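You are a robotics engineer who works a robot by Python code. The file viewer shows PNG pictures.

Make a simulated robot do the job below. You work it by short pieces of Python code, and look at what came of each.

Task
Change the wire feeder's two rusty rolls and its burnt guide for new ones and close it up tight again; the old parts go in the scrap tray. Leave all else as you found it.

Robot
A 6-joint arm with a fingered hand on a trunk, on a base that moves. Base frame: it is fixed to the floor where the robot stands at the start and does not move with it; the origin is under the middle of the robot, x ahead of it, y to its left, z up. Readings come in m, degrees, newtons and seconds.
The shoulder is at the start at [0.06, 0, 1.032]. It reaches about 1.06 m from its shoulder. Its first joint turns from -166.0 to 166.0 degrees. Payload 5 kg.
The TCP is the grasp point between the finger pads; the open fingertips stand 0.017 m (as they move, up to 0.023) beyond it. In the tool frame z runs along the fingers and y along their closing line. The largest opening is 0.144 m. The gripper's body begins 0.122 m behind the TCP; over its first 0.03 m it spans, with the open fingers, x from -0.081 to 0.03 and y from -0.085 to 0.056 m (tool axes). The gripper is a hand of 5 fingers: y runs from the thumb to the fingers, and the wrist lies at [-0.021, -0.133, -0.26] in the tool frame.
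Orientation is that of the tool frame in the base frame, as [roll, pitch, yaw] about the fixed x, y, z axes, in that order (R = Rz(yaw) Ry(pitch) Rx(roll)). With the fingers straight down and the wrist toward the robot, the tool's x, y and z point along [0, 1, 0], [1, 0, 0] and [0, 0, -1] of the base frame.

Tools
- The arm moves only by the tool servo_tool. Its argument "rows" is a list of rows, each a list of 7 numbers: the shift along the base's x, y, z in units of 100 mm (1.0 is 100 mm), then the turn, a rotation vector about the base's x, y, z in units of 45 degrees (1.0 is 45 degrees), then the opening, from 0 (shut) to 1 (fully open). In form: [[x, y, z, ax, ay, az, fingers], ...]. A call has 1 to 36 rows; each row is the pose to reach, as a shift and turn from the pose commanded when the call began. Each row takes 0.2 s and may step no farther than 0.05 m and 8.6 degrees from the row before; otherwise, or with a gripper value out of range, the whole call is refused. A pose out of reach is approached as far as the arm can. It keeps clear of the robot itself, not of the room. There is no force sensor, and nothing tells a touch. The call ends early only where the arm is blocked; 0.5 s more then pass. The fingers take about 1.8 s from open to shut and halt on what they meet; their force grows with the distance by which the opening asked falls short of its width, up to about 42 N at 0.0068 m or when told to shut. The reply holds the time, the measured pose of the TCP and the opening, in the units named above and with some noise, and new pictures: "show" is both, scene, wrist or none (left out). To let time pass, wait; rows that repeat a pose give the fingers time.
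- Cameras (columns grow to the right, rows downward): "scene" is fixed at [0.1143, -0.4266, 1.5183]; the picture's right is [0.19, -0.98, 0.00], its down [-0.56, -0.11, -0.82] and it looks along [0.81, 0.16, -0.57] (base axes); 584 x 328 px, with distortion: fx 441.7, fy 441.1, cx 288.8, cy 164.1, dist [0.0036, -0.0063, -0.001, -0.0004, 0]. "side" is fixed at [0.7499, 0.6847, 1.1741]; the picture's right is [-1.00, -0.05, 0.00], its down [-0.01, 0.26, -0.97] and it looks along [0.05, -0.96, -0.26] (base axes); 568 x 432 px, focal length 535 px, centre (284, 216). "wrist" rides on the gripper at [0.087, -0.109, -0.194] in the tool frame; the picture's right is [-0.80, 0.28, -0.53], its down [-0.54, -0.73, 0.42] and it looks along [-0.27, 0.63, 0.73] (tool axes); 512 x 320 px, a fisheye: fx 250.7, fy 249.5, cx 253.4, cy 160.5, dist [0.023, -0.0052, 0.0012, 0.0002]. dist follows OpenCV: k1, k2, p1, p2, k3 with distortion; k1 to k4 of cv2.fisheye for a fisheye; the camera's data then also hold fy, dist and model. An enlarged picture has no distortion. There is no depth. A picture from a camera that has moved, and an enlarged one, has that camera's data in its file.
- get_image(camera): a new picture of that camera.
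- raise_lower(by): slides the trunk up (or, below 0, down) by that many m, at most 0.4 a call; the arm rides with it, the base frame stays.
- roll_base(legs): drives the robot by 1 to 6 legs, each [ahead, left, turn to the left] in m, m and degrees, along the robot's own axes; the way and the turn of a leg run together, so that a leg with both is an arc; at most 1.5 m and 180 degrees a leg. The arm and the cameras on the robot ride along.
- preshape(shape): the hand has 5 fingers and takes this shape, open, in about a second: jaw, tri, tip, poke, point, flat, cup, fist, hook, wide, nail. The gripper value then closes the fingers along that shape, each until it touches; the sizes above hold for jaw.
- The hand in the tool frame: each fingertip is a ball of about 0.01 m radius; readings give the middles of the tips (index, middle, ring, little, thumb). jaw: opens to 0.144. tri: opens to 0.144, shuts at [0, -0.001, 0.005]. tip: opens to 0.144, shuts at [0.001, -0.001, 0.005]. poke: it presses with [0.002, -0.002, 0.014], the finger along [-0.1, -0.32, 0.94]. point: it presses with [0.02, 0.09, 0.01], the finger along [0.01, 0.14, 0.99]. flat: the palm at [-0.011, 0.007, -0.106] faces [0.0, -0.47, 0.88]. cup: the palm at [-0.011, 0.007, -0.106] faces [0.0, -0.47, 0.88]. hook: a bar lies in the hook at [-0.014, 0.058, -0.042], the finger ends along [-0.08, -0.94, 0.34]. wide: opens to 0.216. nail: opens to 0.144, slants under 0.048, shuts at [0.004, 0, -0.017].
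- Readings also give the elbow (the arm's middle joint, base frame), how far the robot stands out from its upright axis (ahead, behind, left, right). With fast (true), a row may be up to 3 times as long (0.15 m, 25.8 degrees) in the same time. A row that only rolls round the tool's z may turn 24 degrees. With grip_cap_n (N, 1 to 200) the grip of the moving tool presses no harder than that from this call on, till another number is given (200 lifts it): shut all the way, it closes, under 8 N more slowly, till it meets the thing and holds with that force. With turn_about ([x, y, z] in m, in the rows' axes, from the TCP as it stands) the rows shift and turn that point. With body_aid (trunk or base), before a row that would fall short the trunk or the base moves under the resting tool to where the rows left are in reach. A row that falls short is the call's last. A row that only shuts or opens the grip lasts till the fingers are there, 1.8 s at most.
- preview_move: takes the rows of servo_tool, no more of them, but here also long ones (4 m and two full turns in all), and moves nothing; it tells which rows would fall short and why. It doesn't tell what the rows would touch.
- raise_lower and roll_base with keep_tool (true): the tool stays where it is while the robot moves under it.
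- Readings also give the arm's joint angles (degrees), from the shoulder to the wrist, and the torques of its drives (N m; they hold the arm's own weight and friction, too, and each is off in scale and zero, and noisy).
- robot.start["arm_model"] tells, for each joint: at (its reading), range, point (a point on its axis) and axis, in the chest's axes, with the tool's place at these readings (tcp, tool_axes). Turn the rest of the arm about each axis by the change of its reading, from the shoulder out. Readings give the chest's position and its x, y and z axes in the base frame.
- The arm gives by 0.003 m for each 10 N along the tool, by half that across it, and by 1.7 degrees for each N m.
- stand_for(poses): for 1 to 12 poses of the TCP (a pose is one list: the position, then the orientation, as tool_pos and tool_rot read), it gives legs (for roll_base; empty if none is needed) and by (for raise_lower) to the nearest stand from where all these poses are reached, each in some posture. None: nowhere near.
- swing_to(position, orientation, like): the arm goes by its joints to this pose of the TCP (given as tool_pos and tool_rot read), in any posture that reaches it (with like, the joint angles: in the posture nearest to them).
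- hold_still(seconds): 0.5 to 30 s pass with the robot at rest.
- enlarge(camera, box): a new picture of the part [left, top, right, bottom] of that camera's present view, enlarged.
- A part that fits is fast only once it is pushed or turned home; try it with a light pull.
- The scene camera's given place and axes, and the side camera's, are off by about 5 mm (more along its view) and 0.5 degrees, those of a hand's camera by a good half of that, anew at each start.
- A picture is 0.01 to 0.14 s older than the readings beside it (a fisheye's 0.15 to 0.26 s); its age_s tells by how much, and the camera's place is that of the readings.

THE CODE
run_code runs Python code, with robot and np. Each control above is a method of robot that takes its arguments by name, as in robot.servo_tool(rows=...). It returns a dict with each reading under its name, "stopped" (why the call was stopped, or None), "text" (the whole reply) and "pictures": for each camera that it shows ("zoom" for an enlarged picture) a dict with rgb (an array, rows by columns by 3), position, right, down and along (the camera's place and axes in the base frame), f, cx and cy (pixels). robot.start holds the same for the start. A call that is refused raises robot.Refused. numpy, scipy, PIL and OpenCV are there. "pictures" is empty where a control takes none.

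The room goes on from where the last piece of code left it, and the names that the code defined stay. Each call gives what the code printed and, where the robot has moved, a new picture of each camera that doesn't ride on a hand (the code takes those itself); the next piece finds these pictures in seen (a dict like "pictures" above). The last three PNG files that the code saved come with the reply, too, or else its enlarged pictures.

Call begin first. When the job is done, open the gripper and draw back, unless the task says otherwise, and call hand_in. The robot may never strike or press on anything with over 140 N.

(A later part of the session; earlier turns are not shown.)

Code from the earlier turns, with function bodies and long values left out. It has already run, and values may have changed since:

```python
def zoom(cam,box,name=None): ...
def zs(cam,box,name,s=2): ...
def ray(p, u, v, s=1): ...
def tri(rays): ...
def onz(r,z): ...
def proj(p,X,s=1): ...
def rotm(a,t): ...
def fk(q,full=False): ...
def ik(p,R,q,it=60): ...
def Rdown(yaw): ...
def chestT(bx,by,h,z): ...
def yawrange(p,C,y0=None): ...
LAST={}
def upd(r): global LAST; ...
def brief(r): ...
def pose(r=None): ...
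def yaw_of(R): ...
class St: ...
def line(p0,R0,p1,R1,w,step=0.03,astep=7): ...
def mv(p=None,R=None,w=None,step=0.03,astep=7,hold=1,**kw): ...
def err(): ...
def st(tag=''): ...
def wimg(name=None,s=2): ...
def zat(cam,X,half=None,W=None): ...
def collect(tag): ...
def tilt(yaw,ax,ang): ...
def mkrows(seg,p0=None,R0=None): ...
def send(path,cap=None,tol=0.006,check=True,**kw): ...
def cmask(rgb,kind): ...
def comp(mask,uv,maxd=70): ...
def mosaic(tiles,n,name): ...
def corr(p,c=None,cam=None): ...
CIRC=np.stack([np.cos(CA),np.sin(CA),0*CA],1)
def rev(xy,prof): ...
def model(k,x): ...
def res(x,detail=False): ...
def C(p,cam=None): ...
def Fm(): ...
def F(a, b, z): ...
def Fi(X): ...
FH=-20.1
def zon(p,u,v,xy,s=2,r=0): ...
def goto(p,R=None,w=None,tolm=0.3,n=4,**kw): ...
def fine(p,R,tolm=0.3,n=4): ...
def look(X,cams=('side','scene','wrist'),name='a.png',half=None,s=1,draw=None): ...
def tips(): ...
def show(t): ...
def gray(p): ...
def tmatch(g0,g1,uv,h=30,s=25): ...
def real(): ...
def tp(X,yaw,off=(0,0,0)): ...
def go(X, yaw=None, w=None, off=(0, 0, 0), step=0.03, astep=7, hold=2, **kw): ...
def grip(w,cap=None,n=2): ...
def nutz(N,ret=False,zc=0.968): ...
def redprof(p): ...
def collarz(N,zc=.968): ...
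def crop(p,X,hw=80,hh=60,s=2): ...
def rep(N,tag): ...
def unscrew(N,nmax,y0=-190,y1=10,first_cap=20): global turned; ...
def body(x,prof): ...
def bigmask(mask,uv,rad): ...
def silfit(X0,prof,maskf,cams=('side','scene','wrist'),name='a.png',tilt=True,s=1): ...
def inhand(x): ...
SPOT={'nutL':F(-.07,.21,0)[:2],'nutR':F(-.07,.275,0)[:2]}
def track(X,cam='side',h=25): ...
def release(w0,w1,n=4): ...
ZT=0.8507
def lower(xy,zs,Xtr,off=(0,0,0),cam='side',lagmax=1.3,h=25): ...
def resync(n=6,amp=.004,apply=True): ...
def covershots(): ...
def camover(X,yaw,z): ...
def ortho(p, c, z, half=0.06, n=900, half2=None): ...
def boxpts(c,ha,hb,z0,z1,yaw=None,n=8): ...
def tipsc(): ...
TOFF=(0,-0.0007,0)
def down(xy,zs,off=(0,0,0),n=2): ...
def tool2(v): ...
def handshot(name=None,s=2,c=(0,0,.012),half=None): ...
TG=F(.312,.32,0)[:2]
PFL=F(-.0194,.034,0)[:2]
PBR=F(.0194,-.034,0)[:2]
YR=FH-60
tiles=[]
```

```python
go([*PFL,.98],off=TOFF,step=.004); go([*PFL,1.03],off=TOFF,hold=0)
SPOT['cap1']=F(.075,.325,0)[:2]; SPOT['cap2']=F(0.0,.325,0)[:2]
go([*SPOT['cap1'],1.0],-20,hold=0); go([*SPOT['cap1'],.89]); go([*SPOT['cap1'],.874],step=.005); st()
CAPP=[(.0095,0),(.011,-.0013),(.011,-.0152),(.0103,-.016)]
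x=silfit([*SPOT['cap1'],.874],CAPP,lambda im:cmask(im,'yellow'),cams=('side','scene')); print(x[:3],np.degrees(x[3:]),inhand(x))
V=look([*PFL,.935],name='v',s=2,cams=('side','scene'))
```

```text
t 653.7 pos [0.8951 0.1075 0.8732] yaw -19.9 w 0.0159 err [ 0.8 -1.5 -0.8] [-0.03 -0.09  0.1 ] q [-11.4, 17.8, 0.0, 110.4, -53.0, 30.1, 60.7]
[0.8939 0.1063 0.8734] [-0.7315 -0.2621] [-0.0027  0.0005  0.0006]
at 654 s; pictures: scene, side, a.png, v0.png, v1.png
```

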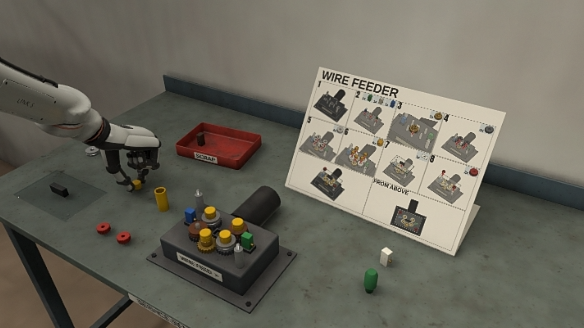

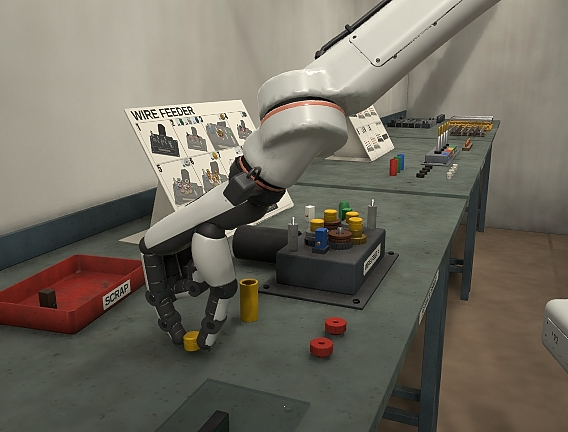

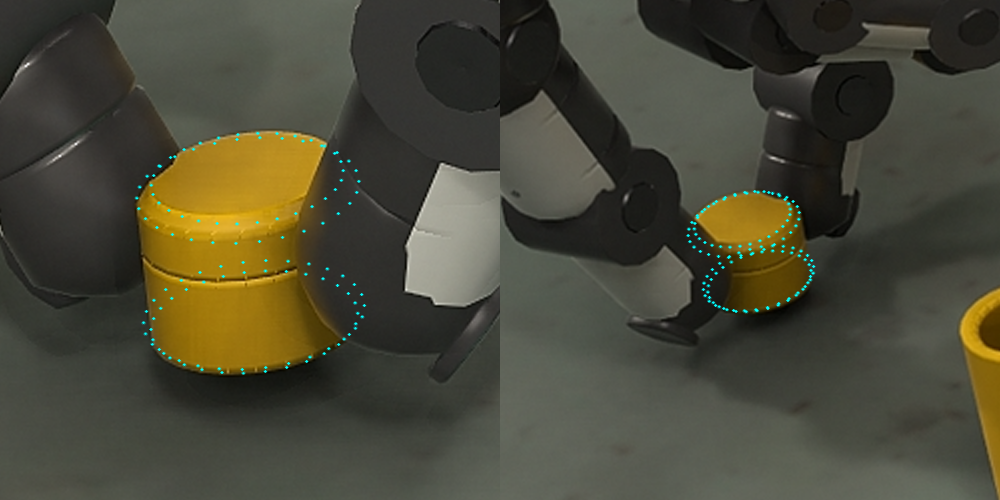

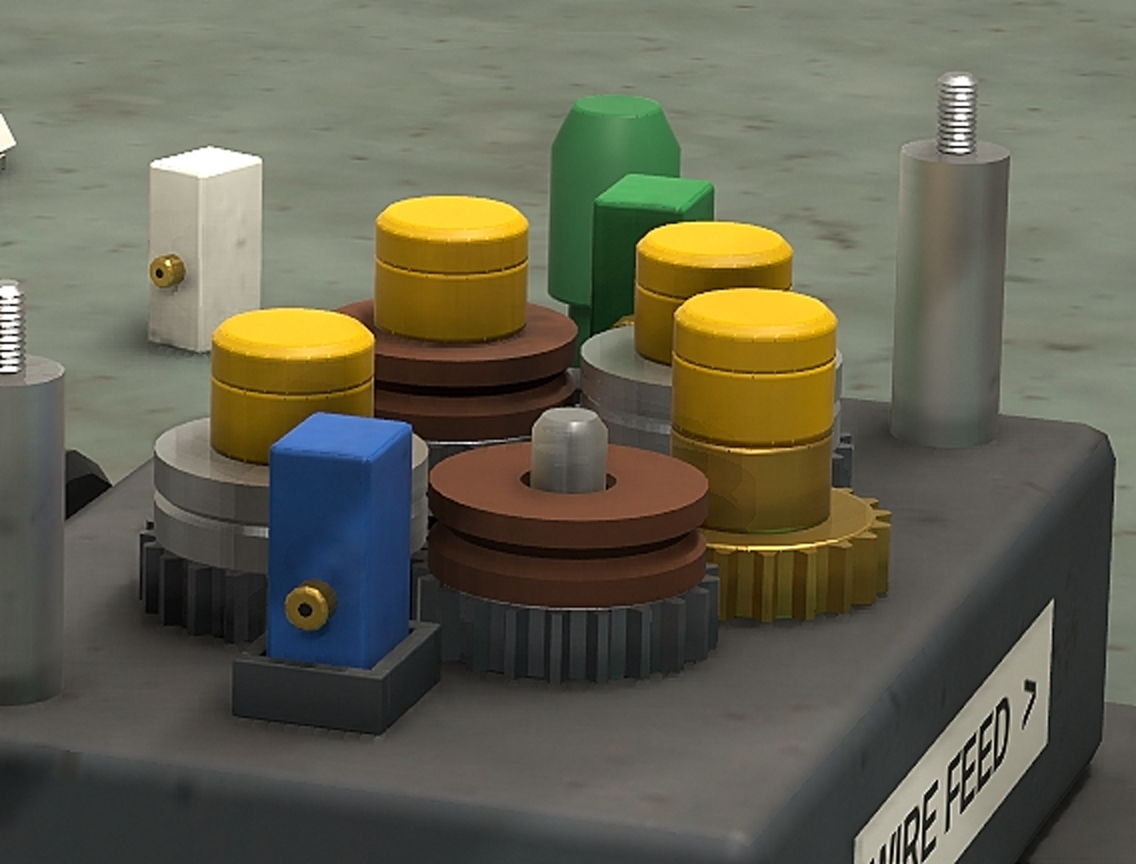

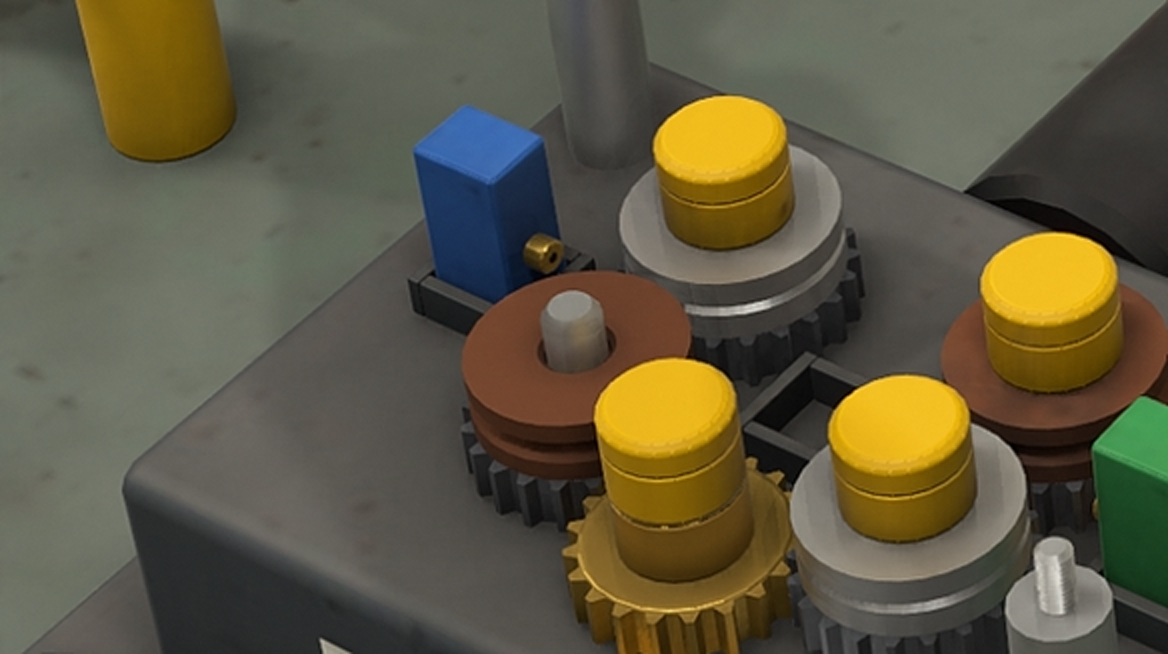

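```python
PINFL,e=tri([ray(V['side'],569,413,2),ray(V['scene'],573,304,2)]); print(PINFL,e,Fi(PINFL))
down(SPOT['cap1'],(.871,.869,.868))
print(release(.017,.032)); go([*SPOT['cap1'],.90],step=.008,hold=0); go([*SPOT['cap1'],1.0],hold=0)
go([*PFL,1.01],YR,0.045); resync(6,.003)
x=silfit([*SPOT['cap1'],ZT+.016],CAPP,lambda im:cmask(im,'yellow'),cams=('side','scene')); print(x[:3],np.degrees(x[3:])); CAP1_REST=x[:3].copy()
go([*PFL,.965],off=TOFF); down(PFL,(.952,.944,.940),TOFF)
V=look([*PFL,.935],name='b.png',draw=[CIRC[::3]*.0185+[*PFL,.9328],tipsc()])
```

```text
[ 0.7059 -0.1325  0.9417] [0.0001, 0.0001] [-0.019   0.0335  0.9417]
0.8710 err [ 0.4 -1.2 -0.5] w 0.0159 tq [-1.7, -24.27, 1.76, -14.86, -0.83, -0.88, -0.14] [0.0019, 0.0164, 0.0068] [0.0006, -0.0211, 0.0037]
0.8690 err [-0.3 -2.5 -1.5] w 0.0159 tq [-0.94, -23.48, 1.52, -14.68, -0.84, -0.83, -0.16] [0.0019, 0.0164, 0.0068] [0.0006, -0.0211, 0.0037]
0.8680 err [-0.2 -2.2 -0.7] w 0.0159 tq [-1.91, -23.06, 2.05, -13.94, -0.74, -0.82, -0.24] [0.003, 0.0149, 0.0067] [0.0006, -0.0211, 0.0037]
0.031
resync mean [ 0.85 -0.66 -1.25] sd [0.35 0.78 0.73] rot [-0.09 -0.05  0.17]
[0.8962 0.1073 0.8672] [-1.7656 -2.1159]
0.9520 err [-0.5  0.2  0.6] w 0.0444 tq [-1.27, -15.24, 2.22, -15.41, -1.89, -0.11, -0.11] [-0.0001, 0.0318, 0.0057] [-0.0002, -0.034, 0.0037]
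0.9440 err [-0.6 -0.4  0.4] w 0.0444 tq [-0.9, -15.01, 1.94, -14.79, -1.85, -0.2, -0.16] [-0.0001, 0.0318, 0.0057] [-0.0002, -0.034, 0.0037]
0.9400 err [ 0.8 -0.1  0.6] w 0.0444 tq [-1.59, -14.61, 2.08, -14.99, -1.95, -0.04, -0.17] [-0.0001, 0.0318, 0.0057] [-0.0002, -0.034, 0.0037]
at 672 s; pictures: scene, side, a.png, b.png
```

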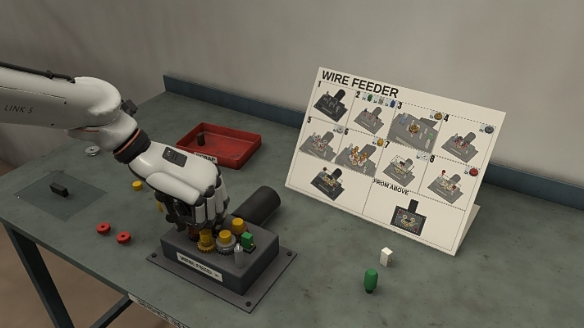

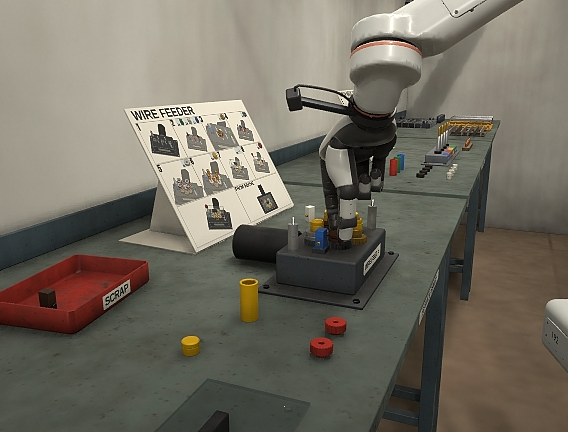

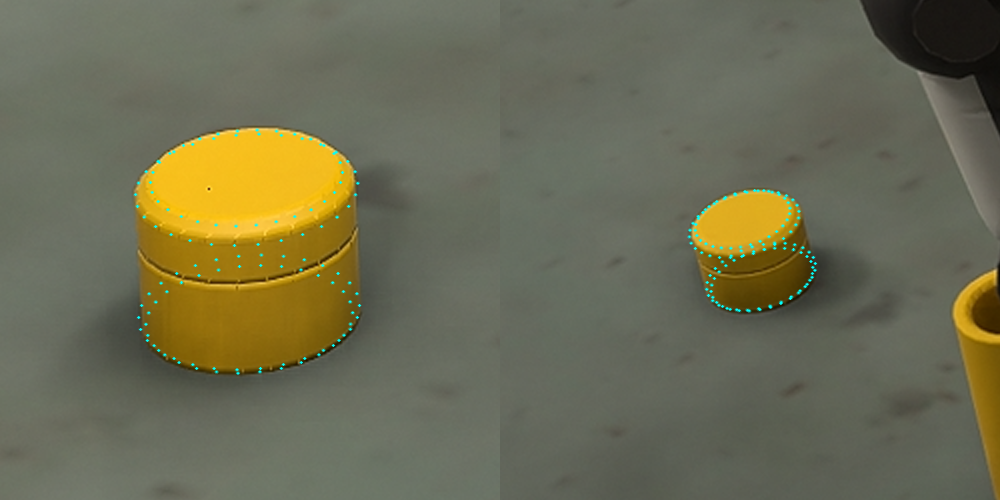

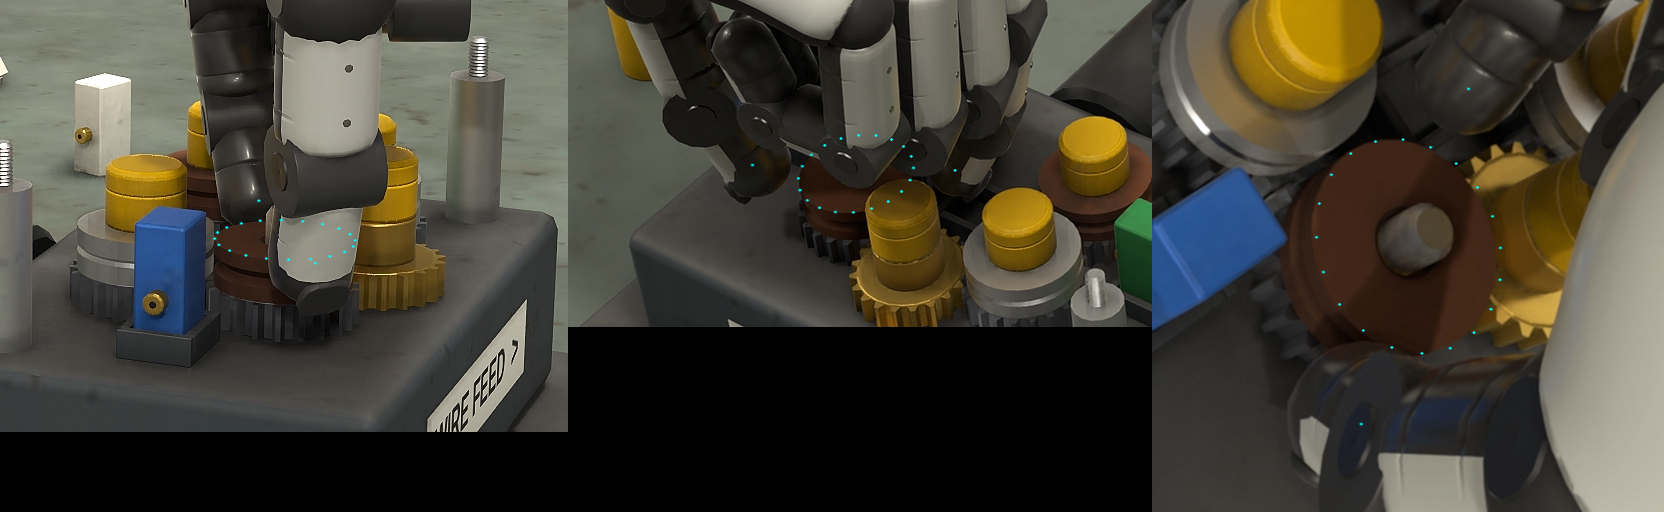

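```python
PFL=np.array([.7060,-.1321])
down(PFL,(.937,.935,.934),TOFF)
print(grip(0,cap=12,n=3),LAST['fingertips'][0],LAST['fingertips'][4],LAST['joint torques'])
tiles=[]
for z in (.937,.941,.946,.952,.958):
    down(PFL,(z,),TOFF); tiles.append(crop(C(zat('side',[*PFL,.94])),[*PFL,.938],100,100,s=2)[:, 40:360])
mosaic(tiles,5,'a.png'); handshot('b.png',1)
```

```text
0.9370 err [-0.4  0.8 -0.2] w 0.0444 tq [-1.22, -15.23, 1.72, -13.86, -1.8, -0.09, -0.21] [-0.0001, 0.0318, 0.0057] [-0.0002, -0.034, 0.0037]
0.9350 err [-0.   0.3 -0.1] w 0.0444 tq [-0.26, -15.05, 2.0, -14.15, -1.78, -0.23, -0.15] [-0.0001, 0.0318, 0.0057] [-0.0002, -0.034, 0.0037]
0.9340 err [-1.2 -0.  -0.5] w 0.0449 tq [-1.35, -13.43, 1.51, -13.95, -1.54, 0.09, -0.15] [-0.0001, 0.0318, 0.0057] [-0.0002, -0.034, 0.0037]
0.0333 [-0.0007, 0.0244, 0.0062] [-0.0005, -0.0292, 0.0042] [-3.25, -12.6, 1.66, -13.01, -0.62, -0.12, -0.28]
0.9370 err [-1.1 -1.4 -1.7] w 0.0329 tq [-2.13, -15.36, 1.84, -16.0, -1.22, -0.55, -0.27] [-0.0007, 0.0244, 0.0062] [-0.0005, -0.0292, 0.0042]
0.9410 err [-1.4 -1.2 -0.8] w 0.0327 tq [-1.56, -15.92, 2.14, -15.72, -1.59, -0.57, -0.05] [0.0012, 0.0239, 0.006] [-0.0005, -0.0292, 0.0042]
0.9460 err [-0.2 -0.2  0.3] w 0.032 tq [-1.99, -14.98, 2.12, -16.27, -1.91, -0.53, -0.07] [0.0012, 0.0239, 0.006] [-0.0005, -0.0292, 0.0042]
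0.9520 err [ 0.1 -0.1  0.2] w 0.0324 tq [-2.0, -14.75, 1.53, -16.61, -1.89, -0.55, -0.12] [0.0012, 0.0239, 0.006] [0.0007, -0.0285, 0.0037]
0.9580 err [-0.2  0.7  0.8] w 0.0324 tq [-0.78, -14.16, 1.72, -14.83, -1.99, -0.42, -0.15] [0.0012, 0.0239, 0.006] [0.0007, -0.0285, 0.0037]
at 681 s; pictures: scene, side, a.png, b.png
```

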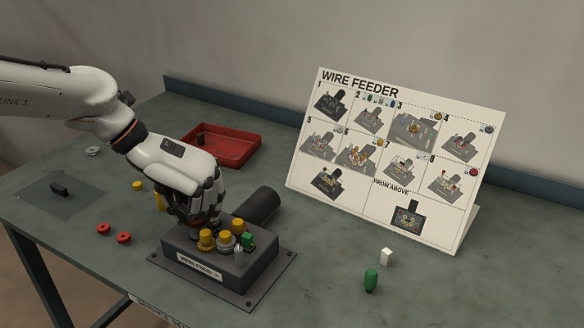

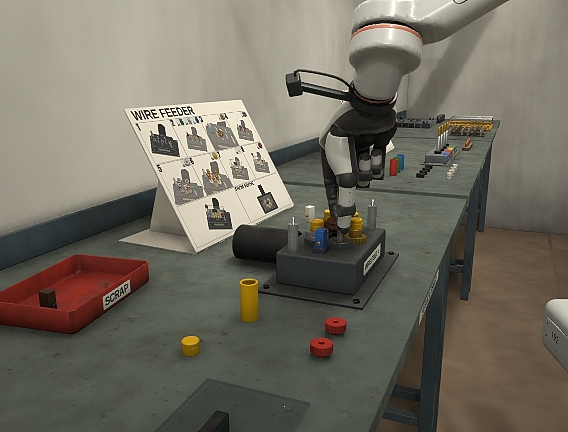

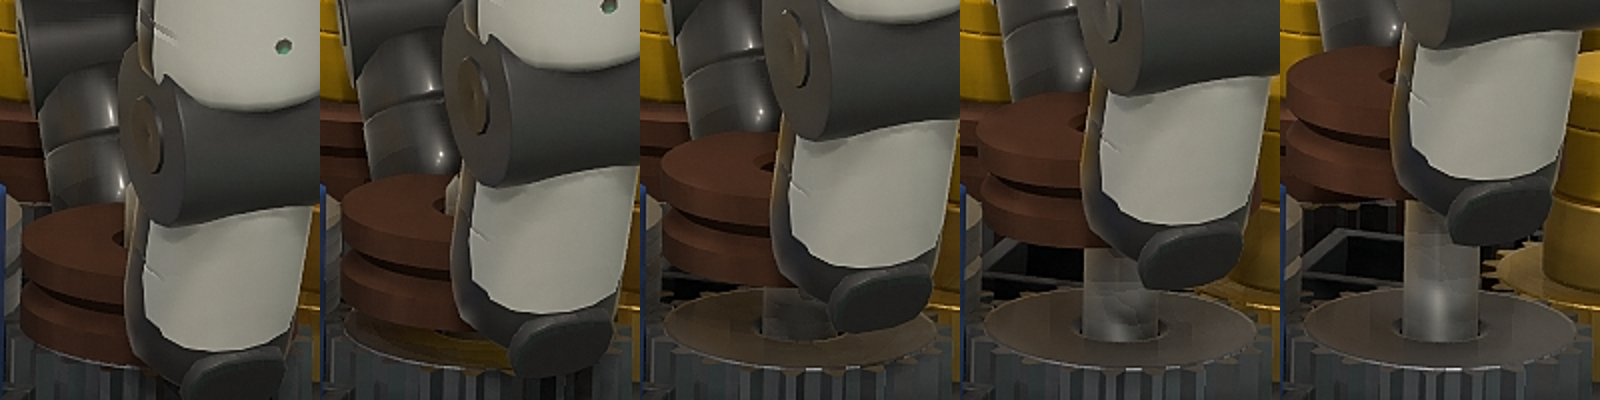

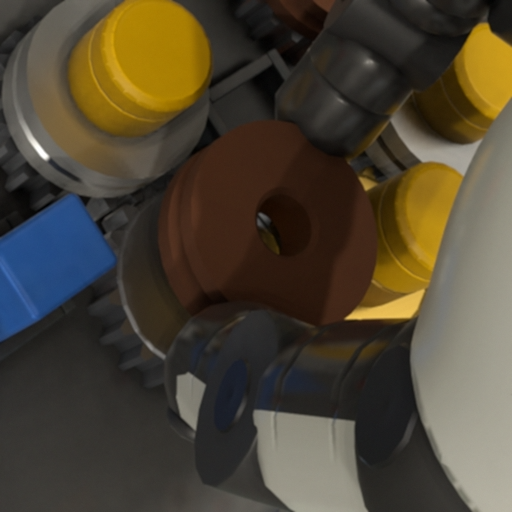

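```python
go([*PFL,.98],off=TOFF,step=.006,hold=0); go([*PFL,1.02],off=TOFF,step=.015,hold=0)
TR1=F(.320,.255,0)[:2]
go([*TR1,1.0],-40,step=.02,hold=0); go([*TR1,.91],step=.02); st()
down(TR1,(.895,.885,.879,.876,.874))
V=look([*TR1,.87],name='a.png')
```

```text
t 690.0 pos [ 1.0995 -0.0418  0.9102] yaw -39.9 w 0.0298 err [-0.8 -0.8  0.2] [-0.08  0.06  0.1 ] q [0.5, 49.7, 0.0, 54.0, -45.6, 58.5, 37.8]
0.8950 err [-1.1 -1.  -1. ] w 0.0297 tq [-1.18, -35.71, 1.57, -17.62, -1.39, -1.54, -0.08] [0.0008, 0.0234, 0.0054] [0.0016, -0.0279, 0.0039]
0.8850 err [-0.6  1.1  0.8] w 0.0294 tq [-0.49, -35.68, 2.18, -17.09, -1.33, -1.66, -0.05] [-0.0002, 0.0246, 0.0061] [0.0016, -0.0279, 0.0039]
0.8790 err [-1.2 -0.2  1.1] w 0.0294 tq [-0.72, -36.02, 2.29, -17.1, -1.36, -1.6, -0.15] [-0.0002, 0.0246, 0.0061] [0.0016, -0.0279, 0.0039]
0.8760 err [-0.5 -0.7 -1.1] w 0.0299 tq [-1.52, -36.28, 2.3, -16.88, -1.29, -1.52, -0.21] [-0.0002, 0.0246, 0.0061] [0.0003, -0.0276, 0.0037]
0.8740 err [-0.1 -1.9  0.6] w 0.0299 tq [-0.56, -36.02, 1.5, -17.67, -1.33, -1.57, -0.11] [-0.0002, 0.0246, 0.0061] [0.0003, -0.0276, 0.0037]
at 695 s; pictures: scene, side, a.png
```

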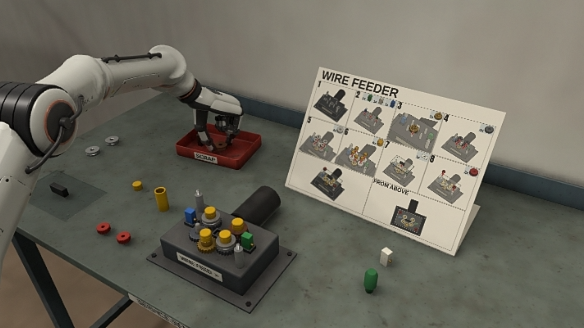

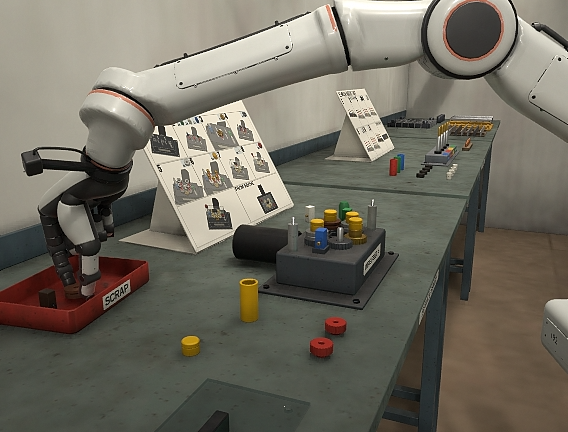

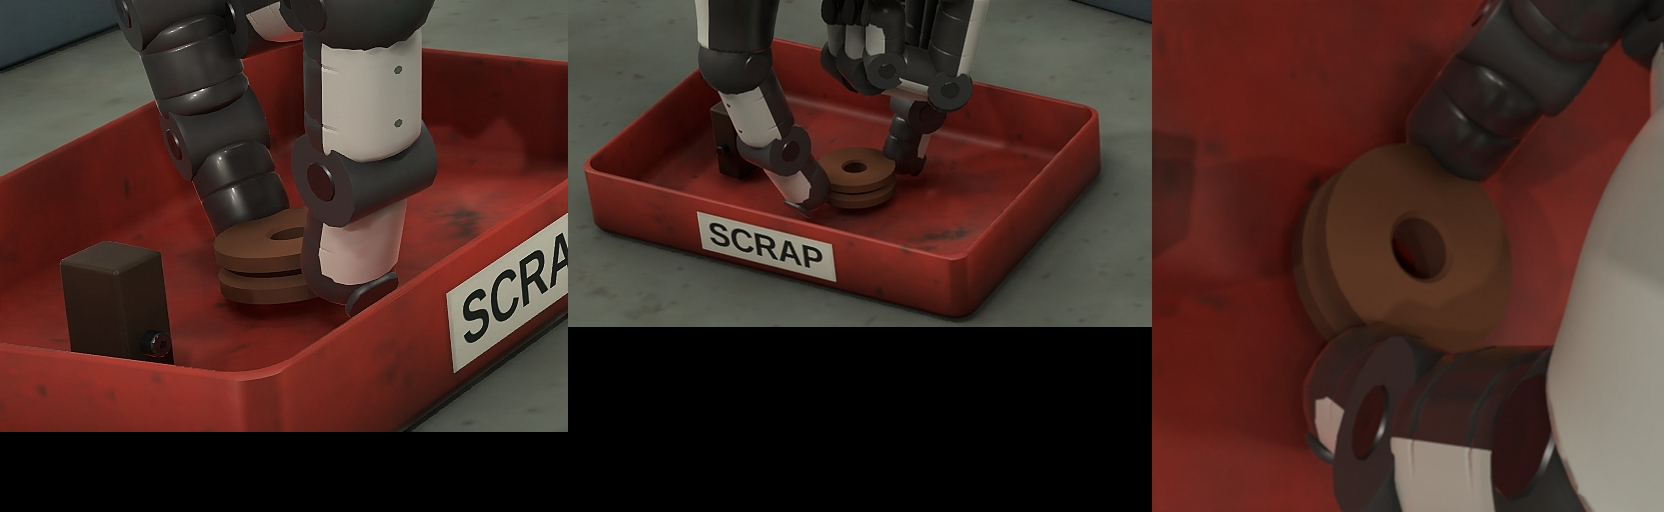

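```python
down(TR1,(.873,.872))
print(release(.033,.044)); go([*TR1,.92],step=.008,hold=0); go([*TR1,1.02],hold=0)
go(F(0,.1,1.03),YR,0.030,hold=0); go(F(0,.1,1.08))
x=silfit([*PBR,.9495],CAPP,lambda im:cmask(im,'yellow'),cams=('scene','side'),tilt=False); print(x[:3],Fi(x[:3]),PBR)
go([*PBR,1.02],YR,0.030); go([*PBR,.975],off=TOFF); down(PBR,(.96,.953,.9497),TOFF)
V=look([*PBR,.945],name='b.png',draw=[CIRC[::3]*.011+[*PBR,.9485],tipsc()])
```

```text
0.8730 err [ 0.2 -0.5  0.6] w 0.0299 tq [-1.23, -35.53, 2.2, -18.0, -1.37, -1.57, -0.08] [-0.0002, 0.0246, 0.0061] [0.0003, -0.0276, 0.0037]
0.8720 err [ 0.3 -0.4  1.2] w 0.0299 tq [-1.03, -35.5, 1.97, -17.28, -1.31, -1.48, -0.17] [-0.0002, 0.0246, 0.0061] [0.0003, -0.0276, 0.0037]
0.0458
[ 0.7188 -0.2089  0.9494] [ 0.0194 -0.0339  0.9494] [ 0.7187 -0.209 ]
0.9600 err [-2.6  0.2  0.6] w 0.0309 tq [-1.03, -17.57, 1.76, -15.81, -1.67, -0.61, -0.13] [0.0015, 0.0251, 0.0061] [-0.0003, -0.0273, 0.004]
0.9530 err [0.4 0.9 1.1] w 0.0309 tq [-0.43, -16.44, 1.7, -15.09, -1.8, -0.36, -0.24] [0.0015, 0.0251, 0.0061] [-0.0003, -0.0273, 0.004]
0.9497 err [-0.4  0.7  1.4] w 0.0309 tq [-1.1, -16.86, 1.65, -14.9, -1.71, -0.35, -0.23] [0.0015, 0.0251, 0.0061] [-0.0003, -0.0273, 0.004]
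at 712 s; pictures: scene, side, a.png, b.png
```

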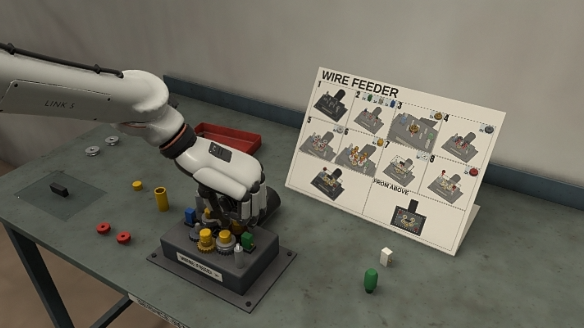

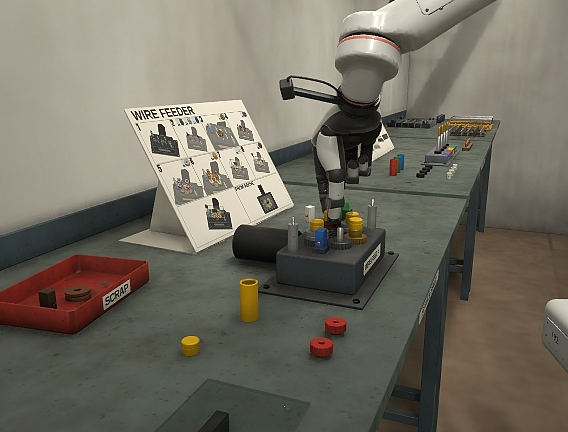

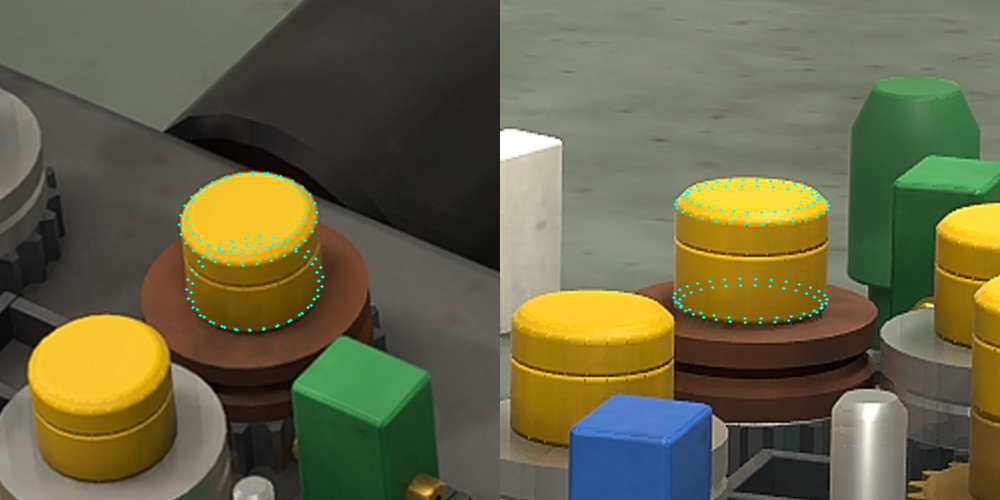

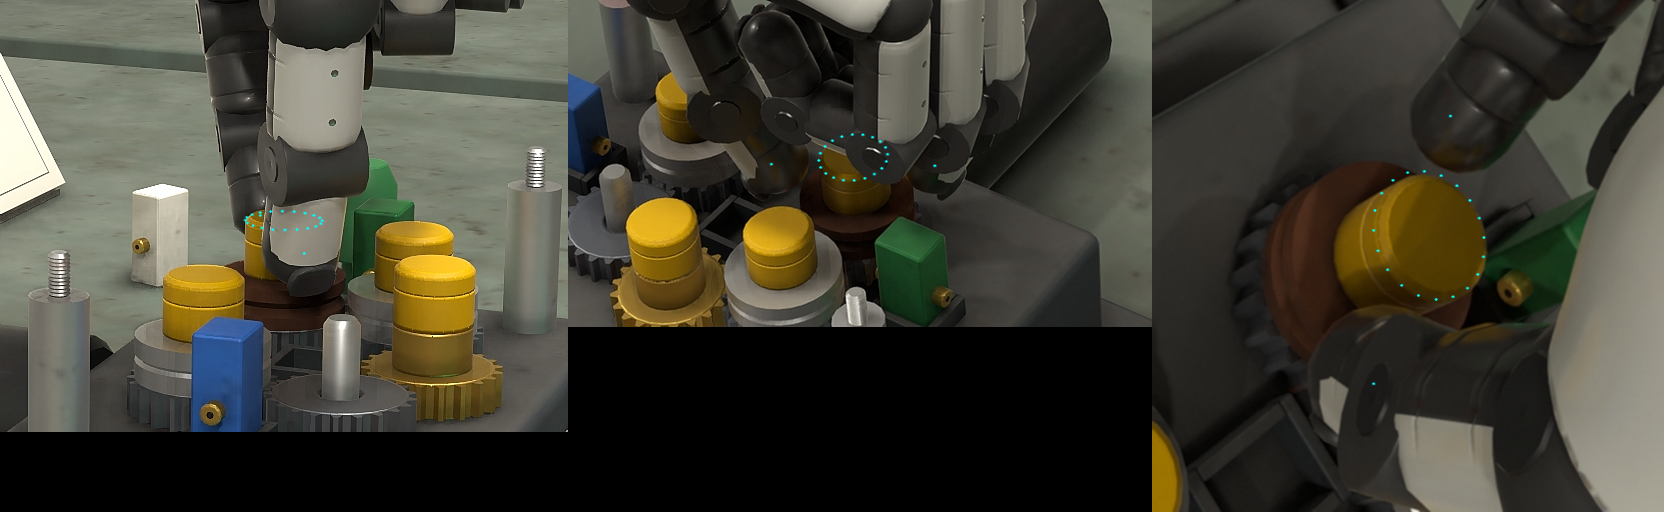

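```python
down(PBR,(.949,),TOFF)
print(grip(0,cap=20,n=3),LAST['fingertips'][0],LAST['fingertips'][4],LAST['joint torques'])
down(PBR,(.951,.953,.955,.958),TOFF)
handshot('a.png',1)
```

```text
0.9490 err [-1.2 -0.4  0.1] w 0.0309 tq [-0.97, -17.33, 1.95, -15.38, -1.78, -0.41, -0.15] [0.0015, 0.0251, 0.0061] [-0.0003, -0.0273, 0.004]
0.019 [0.0022, 0.016, 0.0053] [0.0001, -0.0204, 0.0041] [-1.65, -16.52, 2.04, -15.69, -1.58, -0.65, -0.15]
0.9510 err [-2.   0.  -1.4] w 0.0188 tq [-1.66, -17.6, 1.89, -15.88, -1.65, -0.43, -0.2] [0.0022, 0.016, 0.0053] [0.0001, -0.0204, 0.0041]
0.9530 err [-0.4  0.4  1.5] w 0.0173 tq [-0.46, -16.55, 1.78, -15.18, -1.67, -0.57, -0.18] [0.0017, 0.0169, 0.0045] [0.0006, -0.0204, 0.0041]
0.9550 err [-1.5  1.8 -0.1] w 0.0176 tq [-0.93, -15.94, 1.46, -15.78, -1.62, -0.43, -0.29] [0.0017, 0.0169, 0.0045] [0.0006, -0.0188, 0.0036]
0.9580 err [-2.1  0.8  1.3] w 0.0176 tq [-1.46, -17.11, 1.74, -15.36, -1.64, -0.46, -0.25] [0.0017, 0.0169, 0.0045] [0.0006, -0.0188, 0.0036]
at 717 s; pictures: scene, side, a.png
```

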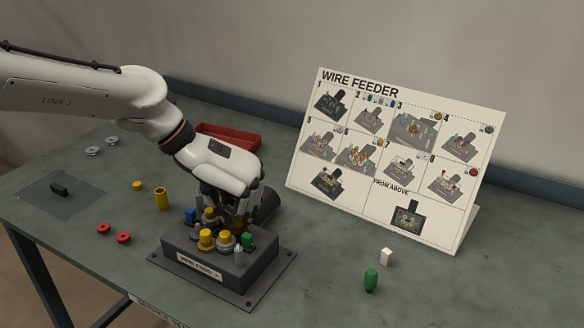

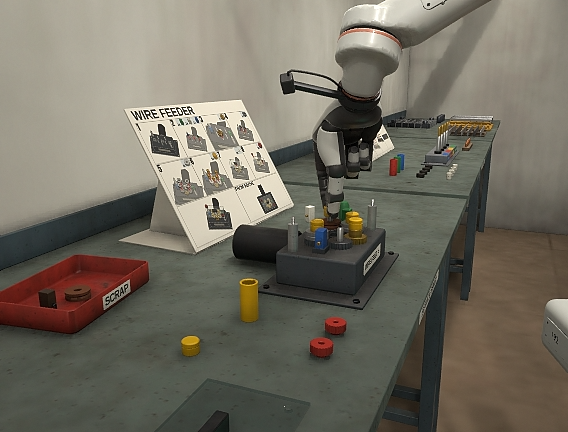

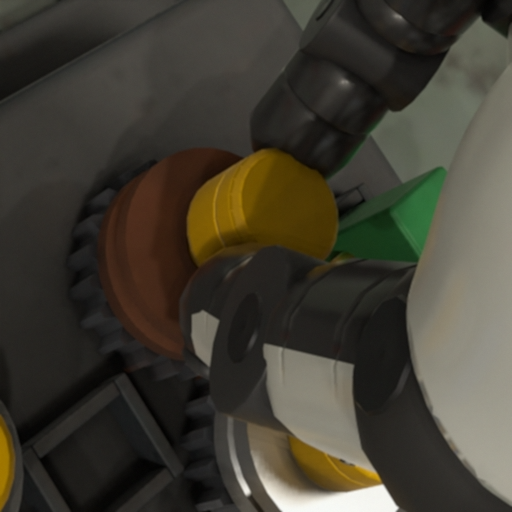

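```python
go([*PBR,.98],off=TOFF,step=.004); go([*PBR,1.03],off=TOFF,hold=0)
go([*SPOT['cap2'],1.02],-20,hold=0); go([*SPOT['cap2'],.89]); go([*SPOT['cap2'],.874],step=.005); st()
x=silfit([*SPOT['cap2'],.874],CAPP,lambda im:cmask(im,'yellow'),cams=('side','scene'),name=None); print(x[:3],np.degrees(x[3:]),inhand(x))
V=look([*PBR,.935],name='v',s=2,cams=('side','scene'))
down(SPOT['cap2'],(.871,.869,.868))
print(release(.018,.032)); go([*SPOT['cap2'],.90],step=.008,hold=0); go([*SPOT['cap2'],1.01],hold=0)
go([*PBR,1.02],YR,0.045)
x=silfit([*SPOT['cap2'],ZT+.016],CAPP,lambda im:cmask(im,'yellow'),cams=('side','scene'),name=None,tilt=False); print(x[:3],np.degrees(x[3:])); CAP2_REST=x[:3].copy()
go([*PBR,.965],off=TOFF); down(PBR,(.952,.944,.940),TOFF)
V2=look([*PBR,.935],name='b.png',draw=[CIRC[::3]*.0185+[*PBR,.9328],tipsc()])
```

```text
t 726.6 pos [0.8233 0.1343 0.8732] yaw -20.1 w 0.0181 err [-0.6 -0.5 -0.8] [-0.09  0.03 -0.1 ] q [-17.0, 9.3, 0.0, 121.9, -60.1, 31.8, 71.6]
[0.824  0.1352 0.872 ] [-3.0296 -1.6166] [ 0.0004 -0.      0.002 ]
0.8710 err [0.7 1.9 1.1] w 0.0181 tq [-1.22, -20.4, 2.26, -14.2, -0.94, -0.6, -0.19] [0.0017, 0.0169, 0.0045] [0.0004, -0.0185, 0.003]
0.8690 err [ 1.  -0.3  0.8] w 0.0181 tq [-1.31, -20.32, 1.87, -14.58, -0.94, -0.46, -0.15] [0.0017, 0.0169, 0.0045] [0.0004, -0.0185, 0.003]
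0.8680 err [-0.5  0.6  0. ] w 0.0181 tq [-0.95, -20.17, 2.0, -14.27, -0.87, -0.41, -0.11] [0.0017, 0.0169, 0.0045] [0.0004, -0.0185, 0.003]
0.0337
[0.8246 0.1345 0.867 ] [-0.0004 -0.0003]
0.9520 err [ 0.  -0.7 -1.1] w 0.0443 tq [-1.11, -17.45, 1.91, -15.27, -1.78, -0.47, -0.15] [-0.0005, 0.0322, 0.0054] [0.0005, -0.0344, 0.0035]
0.9440 err [-1.  -0.4 -0.1] w 0.0443 tq [-0.65, -17.08, 2.01, -16.04, -1.62, -0.46, -0.28] [-0.0005, 0.0322, 0.0054] [0.0005, -0.0344, 0.0035]
0.9400 err [-0.9 -0.6  0.9] w 0.0443 tq [-1.26, -17.52, 1.68, -14.69, -1.78, -0.22, -0.17] [-0.0005, 0.0322, 0.0054] [0.0005, -0.0344, 0.0035]
at 741 s; pictures: scene, side, v0.png, v1.png, b.png
```

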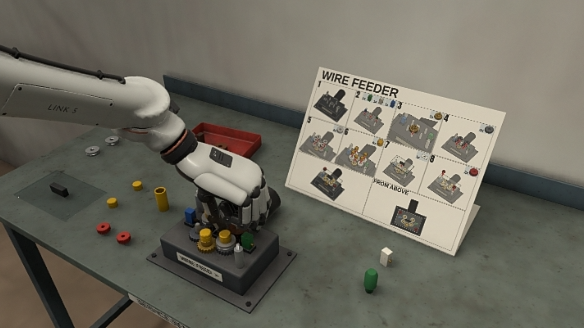

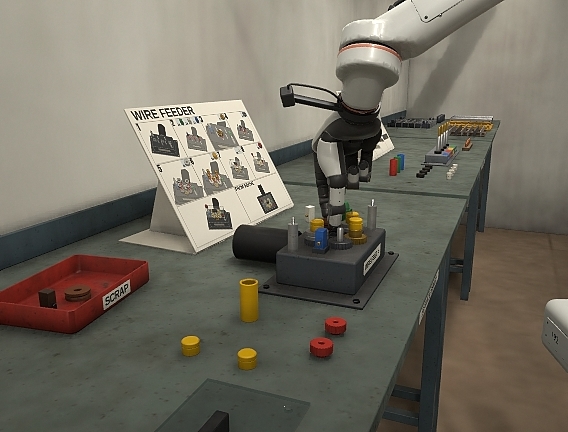

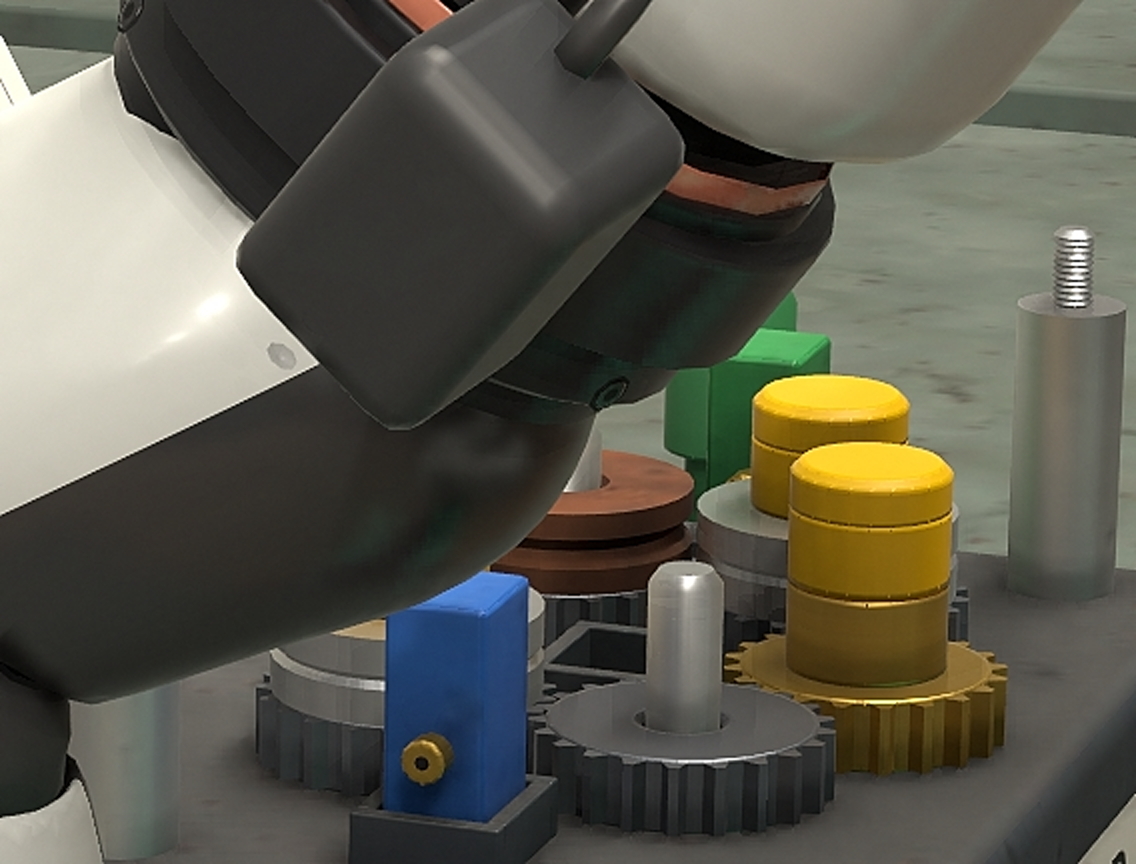

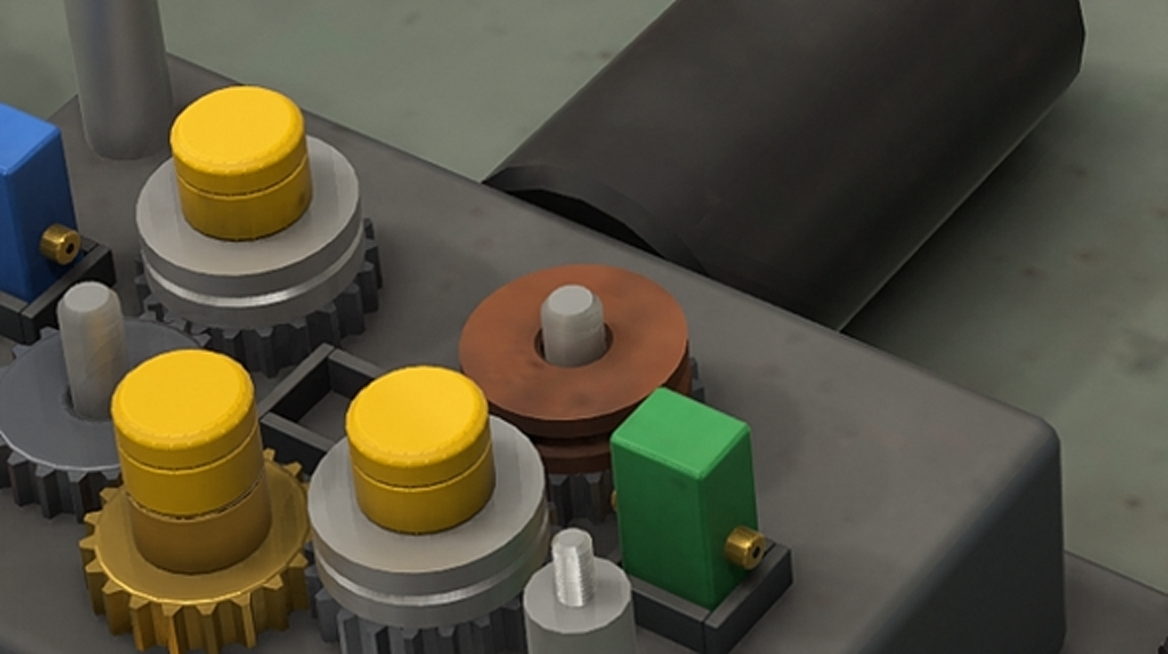

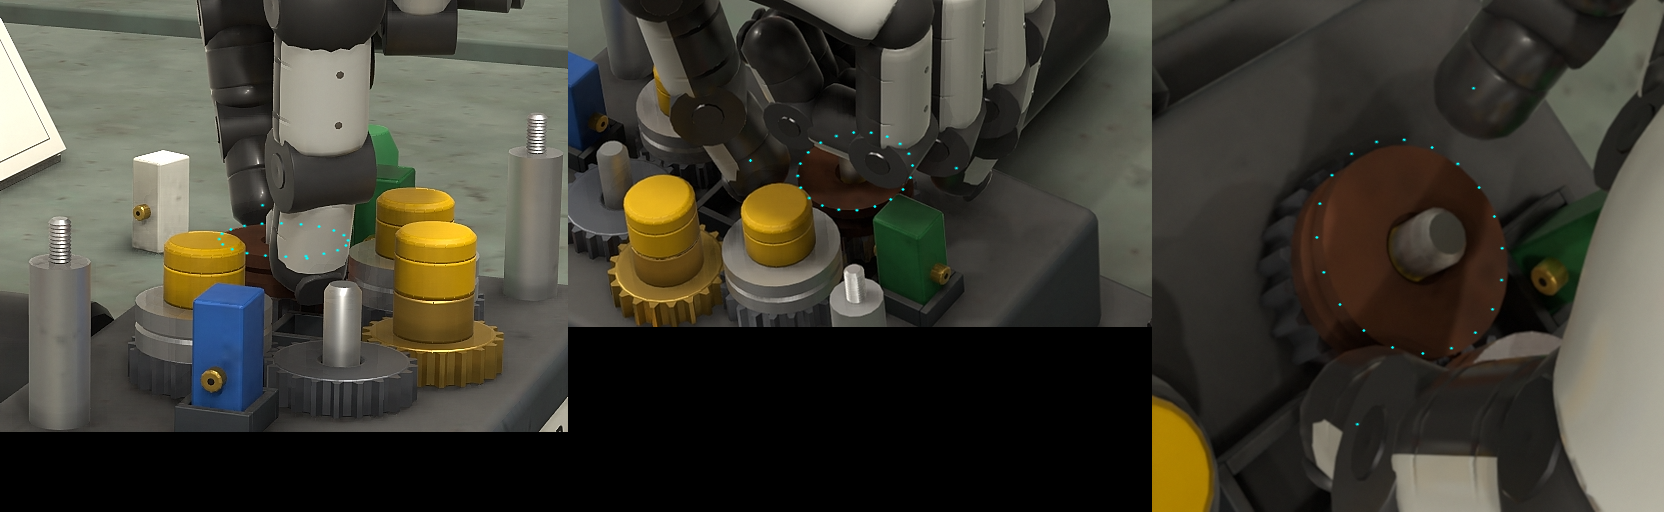

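```python
PINBR=onz(ray(V['scene'],572,298,2),PINFL[2]); print(PINBR,Fi(PINBR))
OF=(0.0007,-0.0007,0)
down(PBR,(.937,.935,.934),OF)
print(grip(0,cap=12,n=3),LAST['fingertips'][0],LAST['fingertips'][4],LAST['joint torques'])
down(PBR,(.937,.941,.946,.952,.958),OF)
handshot('b.png',1); V=look([*PBR,.94],name='a.png',cams=('side','scene'))
```

```text
[ 0.7192 -0.2093  0.9417] [ 0.0199 -0.034   0.9417]
0.9370 err [-2.   0.4  0.9] w 0.0443 tq [-1.21, -16.7, 2.58, -14.62, -1.64, -0.25, -0.15] [-0.0005, 0.0322, 0.0054] [0.0005, -0.0344, 0.0035]
0.9350 err [-0.2  0.7  0.9] w 0.0443 tq [-1.05, -16.63, 2.23, -15.41, -1.64, -0.41, -0.12] [-0.0005, 0.0322, 0.0054] [0.0005, -0.0344, 0.0035]
0.9340 err [-0.5  0.4  1.1] w 0.0443 tq [-0.83, -17.12, 1.58, -15.4, -1.59, -0.33, -0.2] [-0.0005, 0.0322, 0.0054] [0.0005, -0.0344, 0.0035]
0.0337 [0.0013, 0.0248, 0.0054] [0.0002, -0.0278, 0.0032] [-1.15, -17.24, 1.72, -15.37, -1.73, -0.39, -0.05]
0.9370 err [ 0.6  0.8 -0.6] w 0.0331 tq [-1.42, -17.87, 1.61, -16.7, -1.84, -0.6, -0.03] [0.0013, 0.0248, 0.0054] [0.0002, -0.0278, 0.0032]
0.9410 err [-1.   0.5  0.2] w 0.0333 tq [-1.55, -16.45, 2.0, -16.76, -1.81, -0.52, -0.1] [0.0013, 0.0248, 0.0054] [0.0002, -0.0278, 0.0032]
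0.9460 err [-0.7  0.2 -1.2] w 0.0333 tq [-1.01, -16.75, 1.95, -16.08, -1.92, -0.75, -0.09] [0.0013, 0.0248, 0.0054] [0.0002, -0.0278, 0.0032]
0.9520 err [-0.6 -0.5 -1.4] w 0.0333 tq [-0.97, -16.55, 1.91, -16.74, -1.91, -0.53, -0.21] [0.0013, 0.0248, 0.0054] [0.0002, -0.0278, 0.0032]
0.9580 err [ 0.  -0.6 -1.1] w 0.0333 tq [-0.85, -16.61, 2.01, -16.47, -1.86, -0.54, -0.17] [0.0013, 0.0248, 0.0054] [0.0002, -0.0278, 0.0032]
at 750 s; pictures: scene, side, b.png, a.png
```

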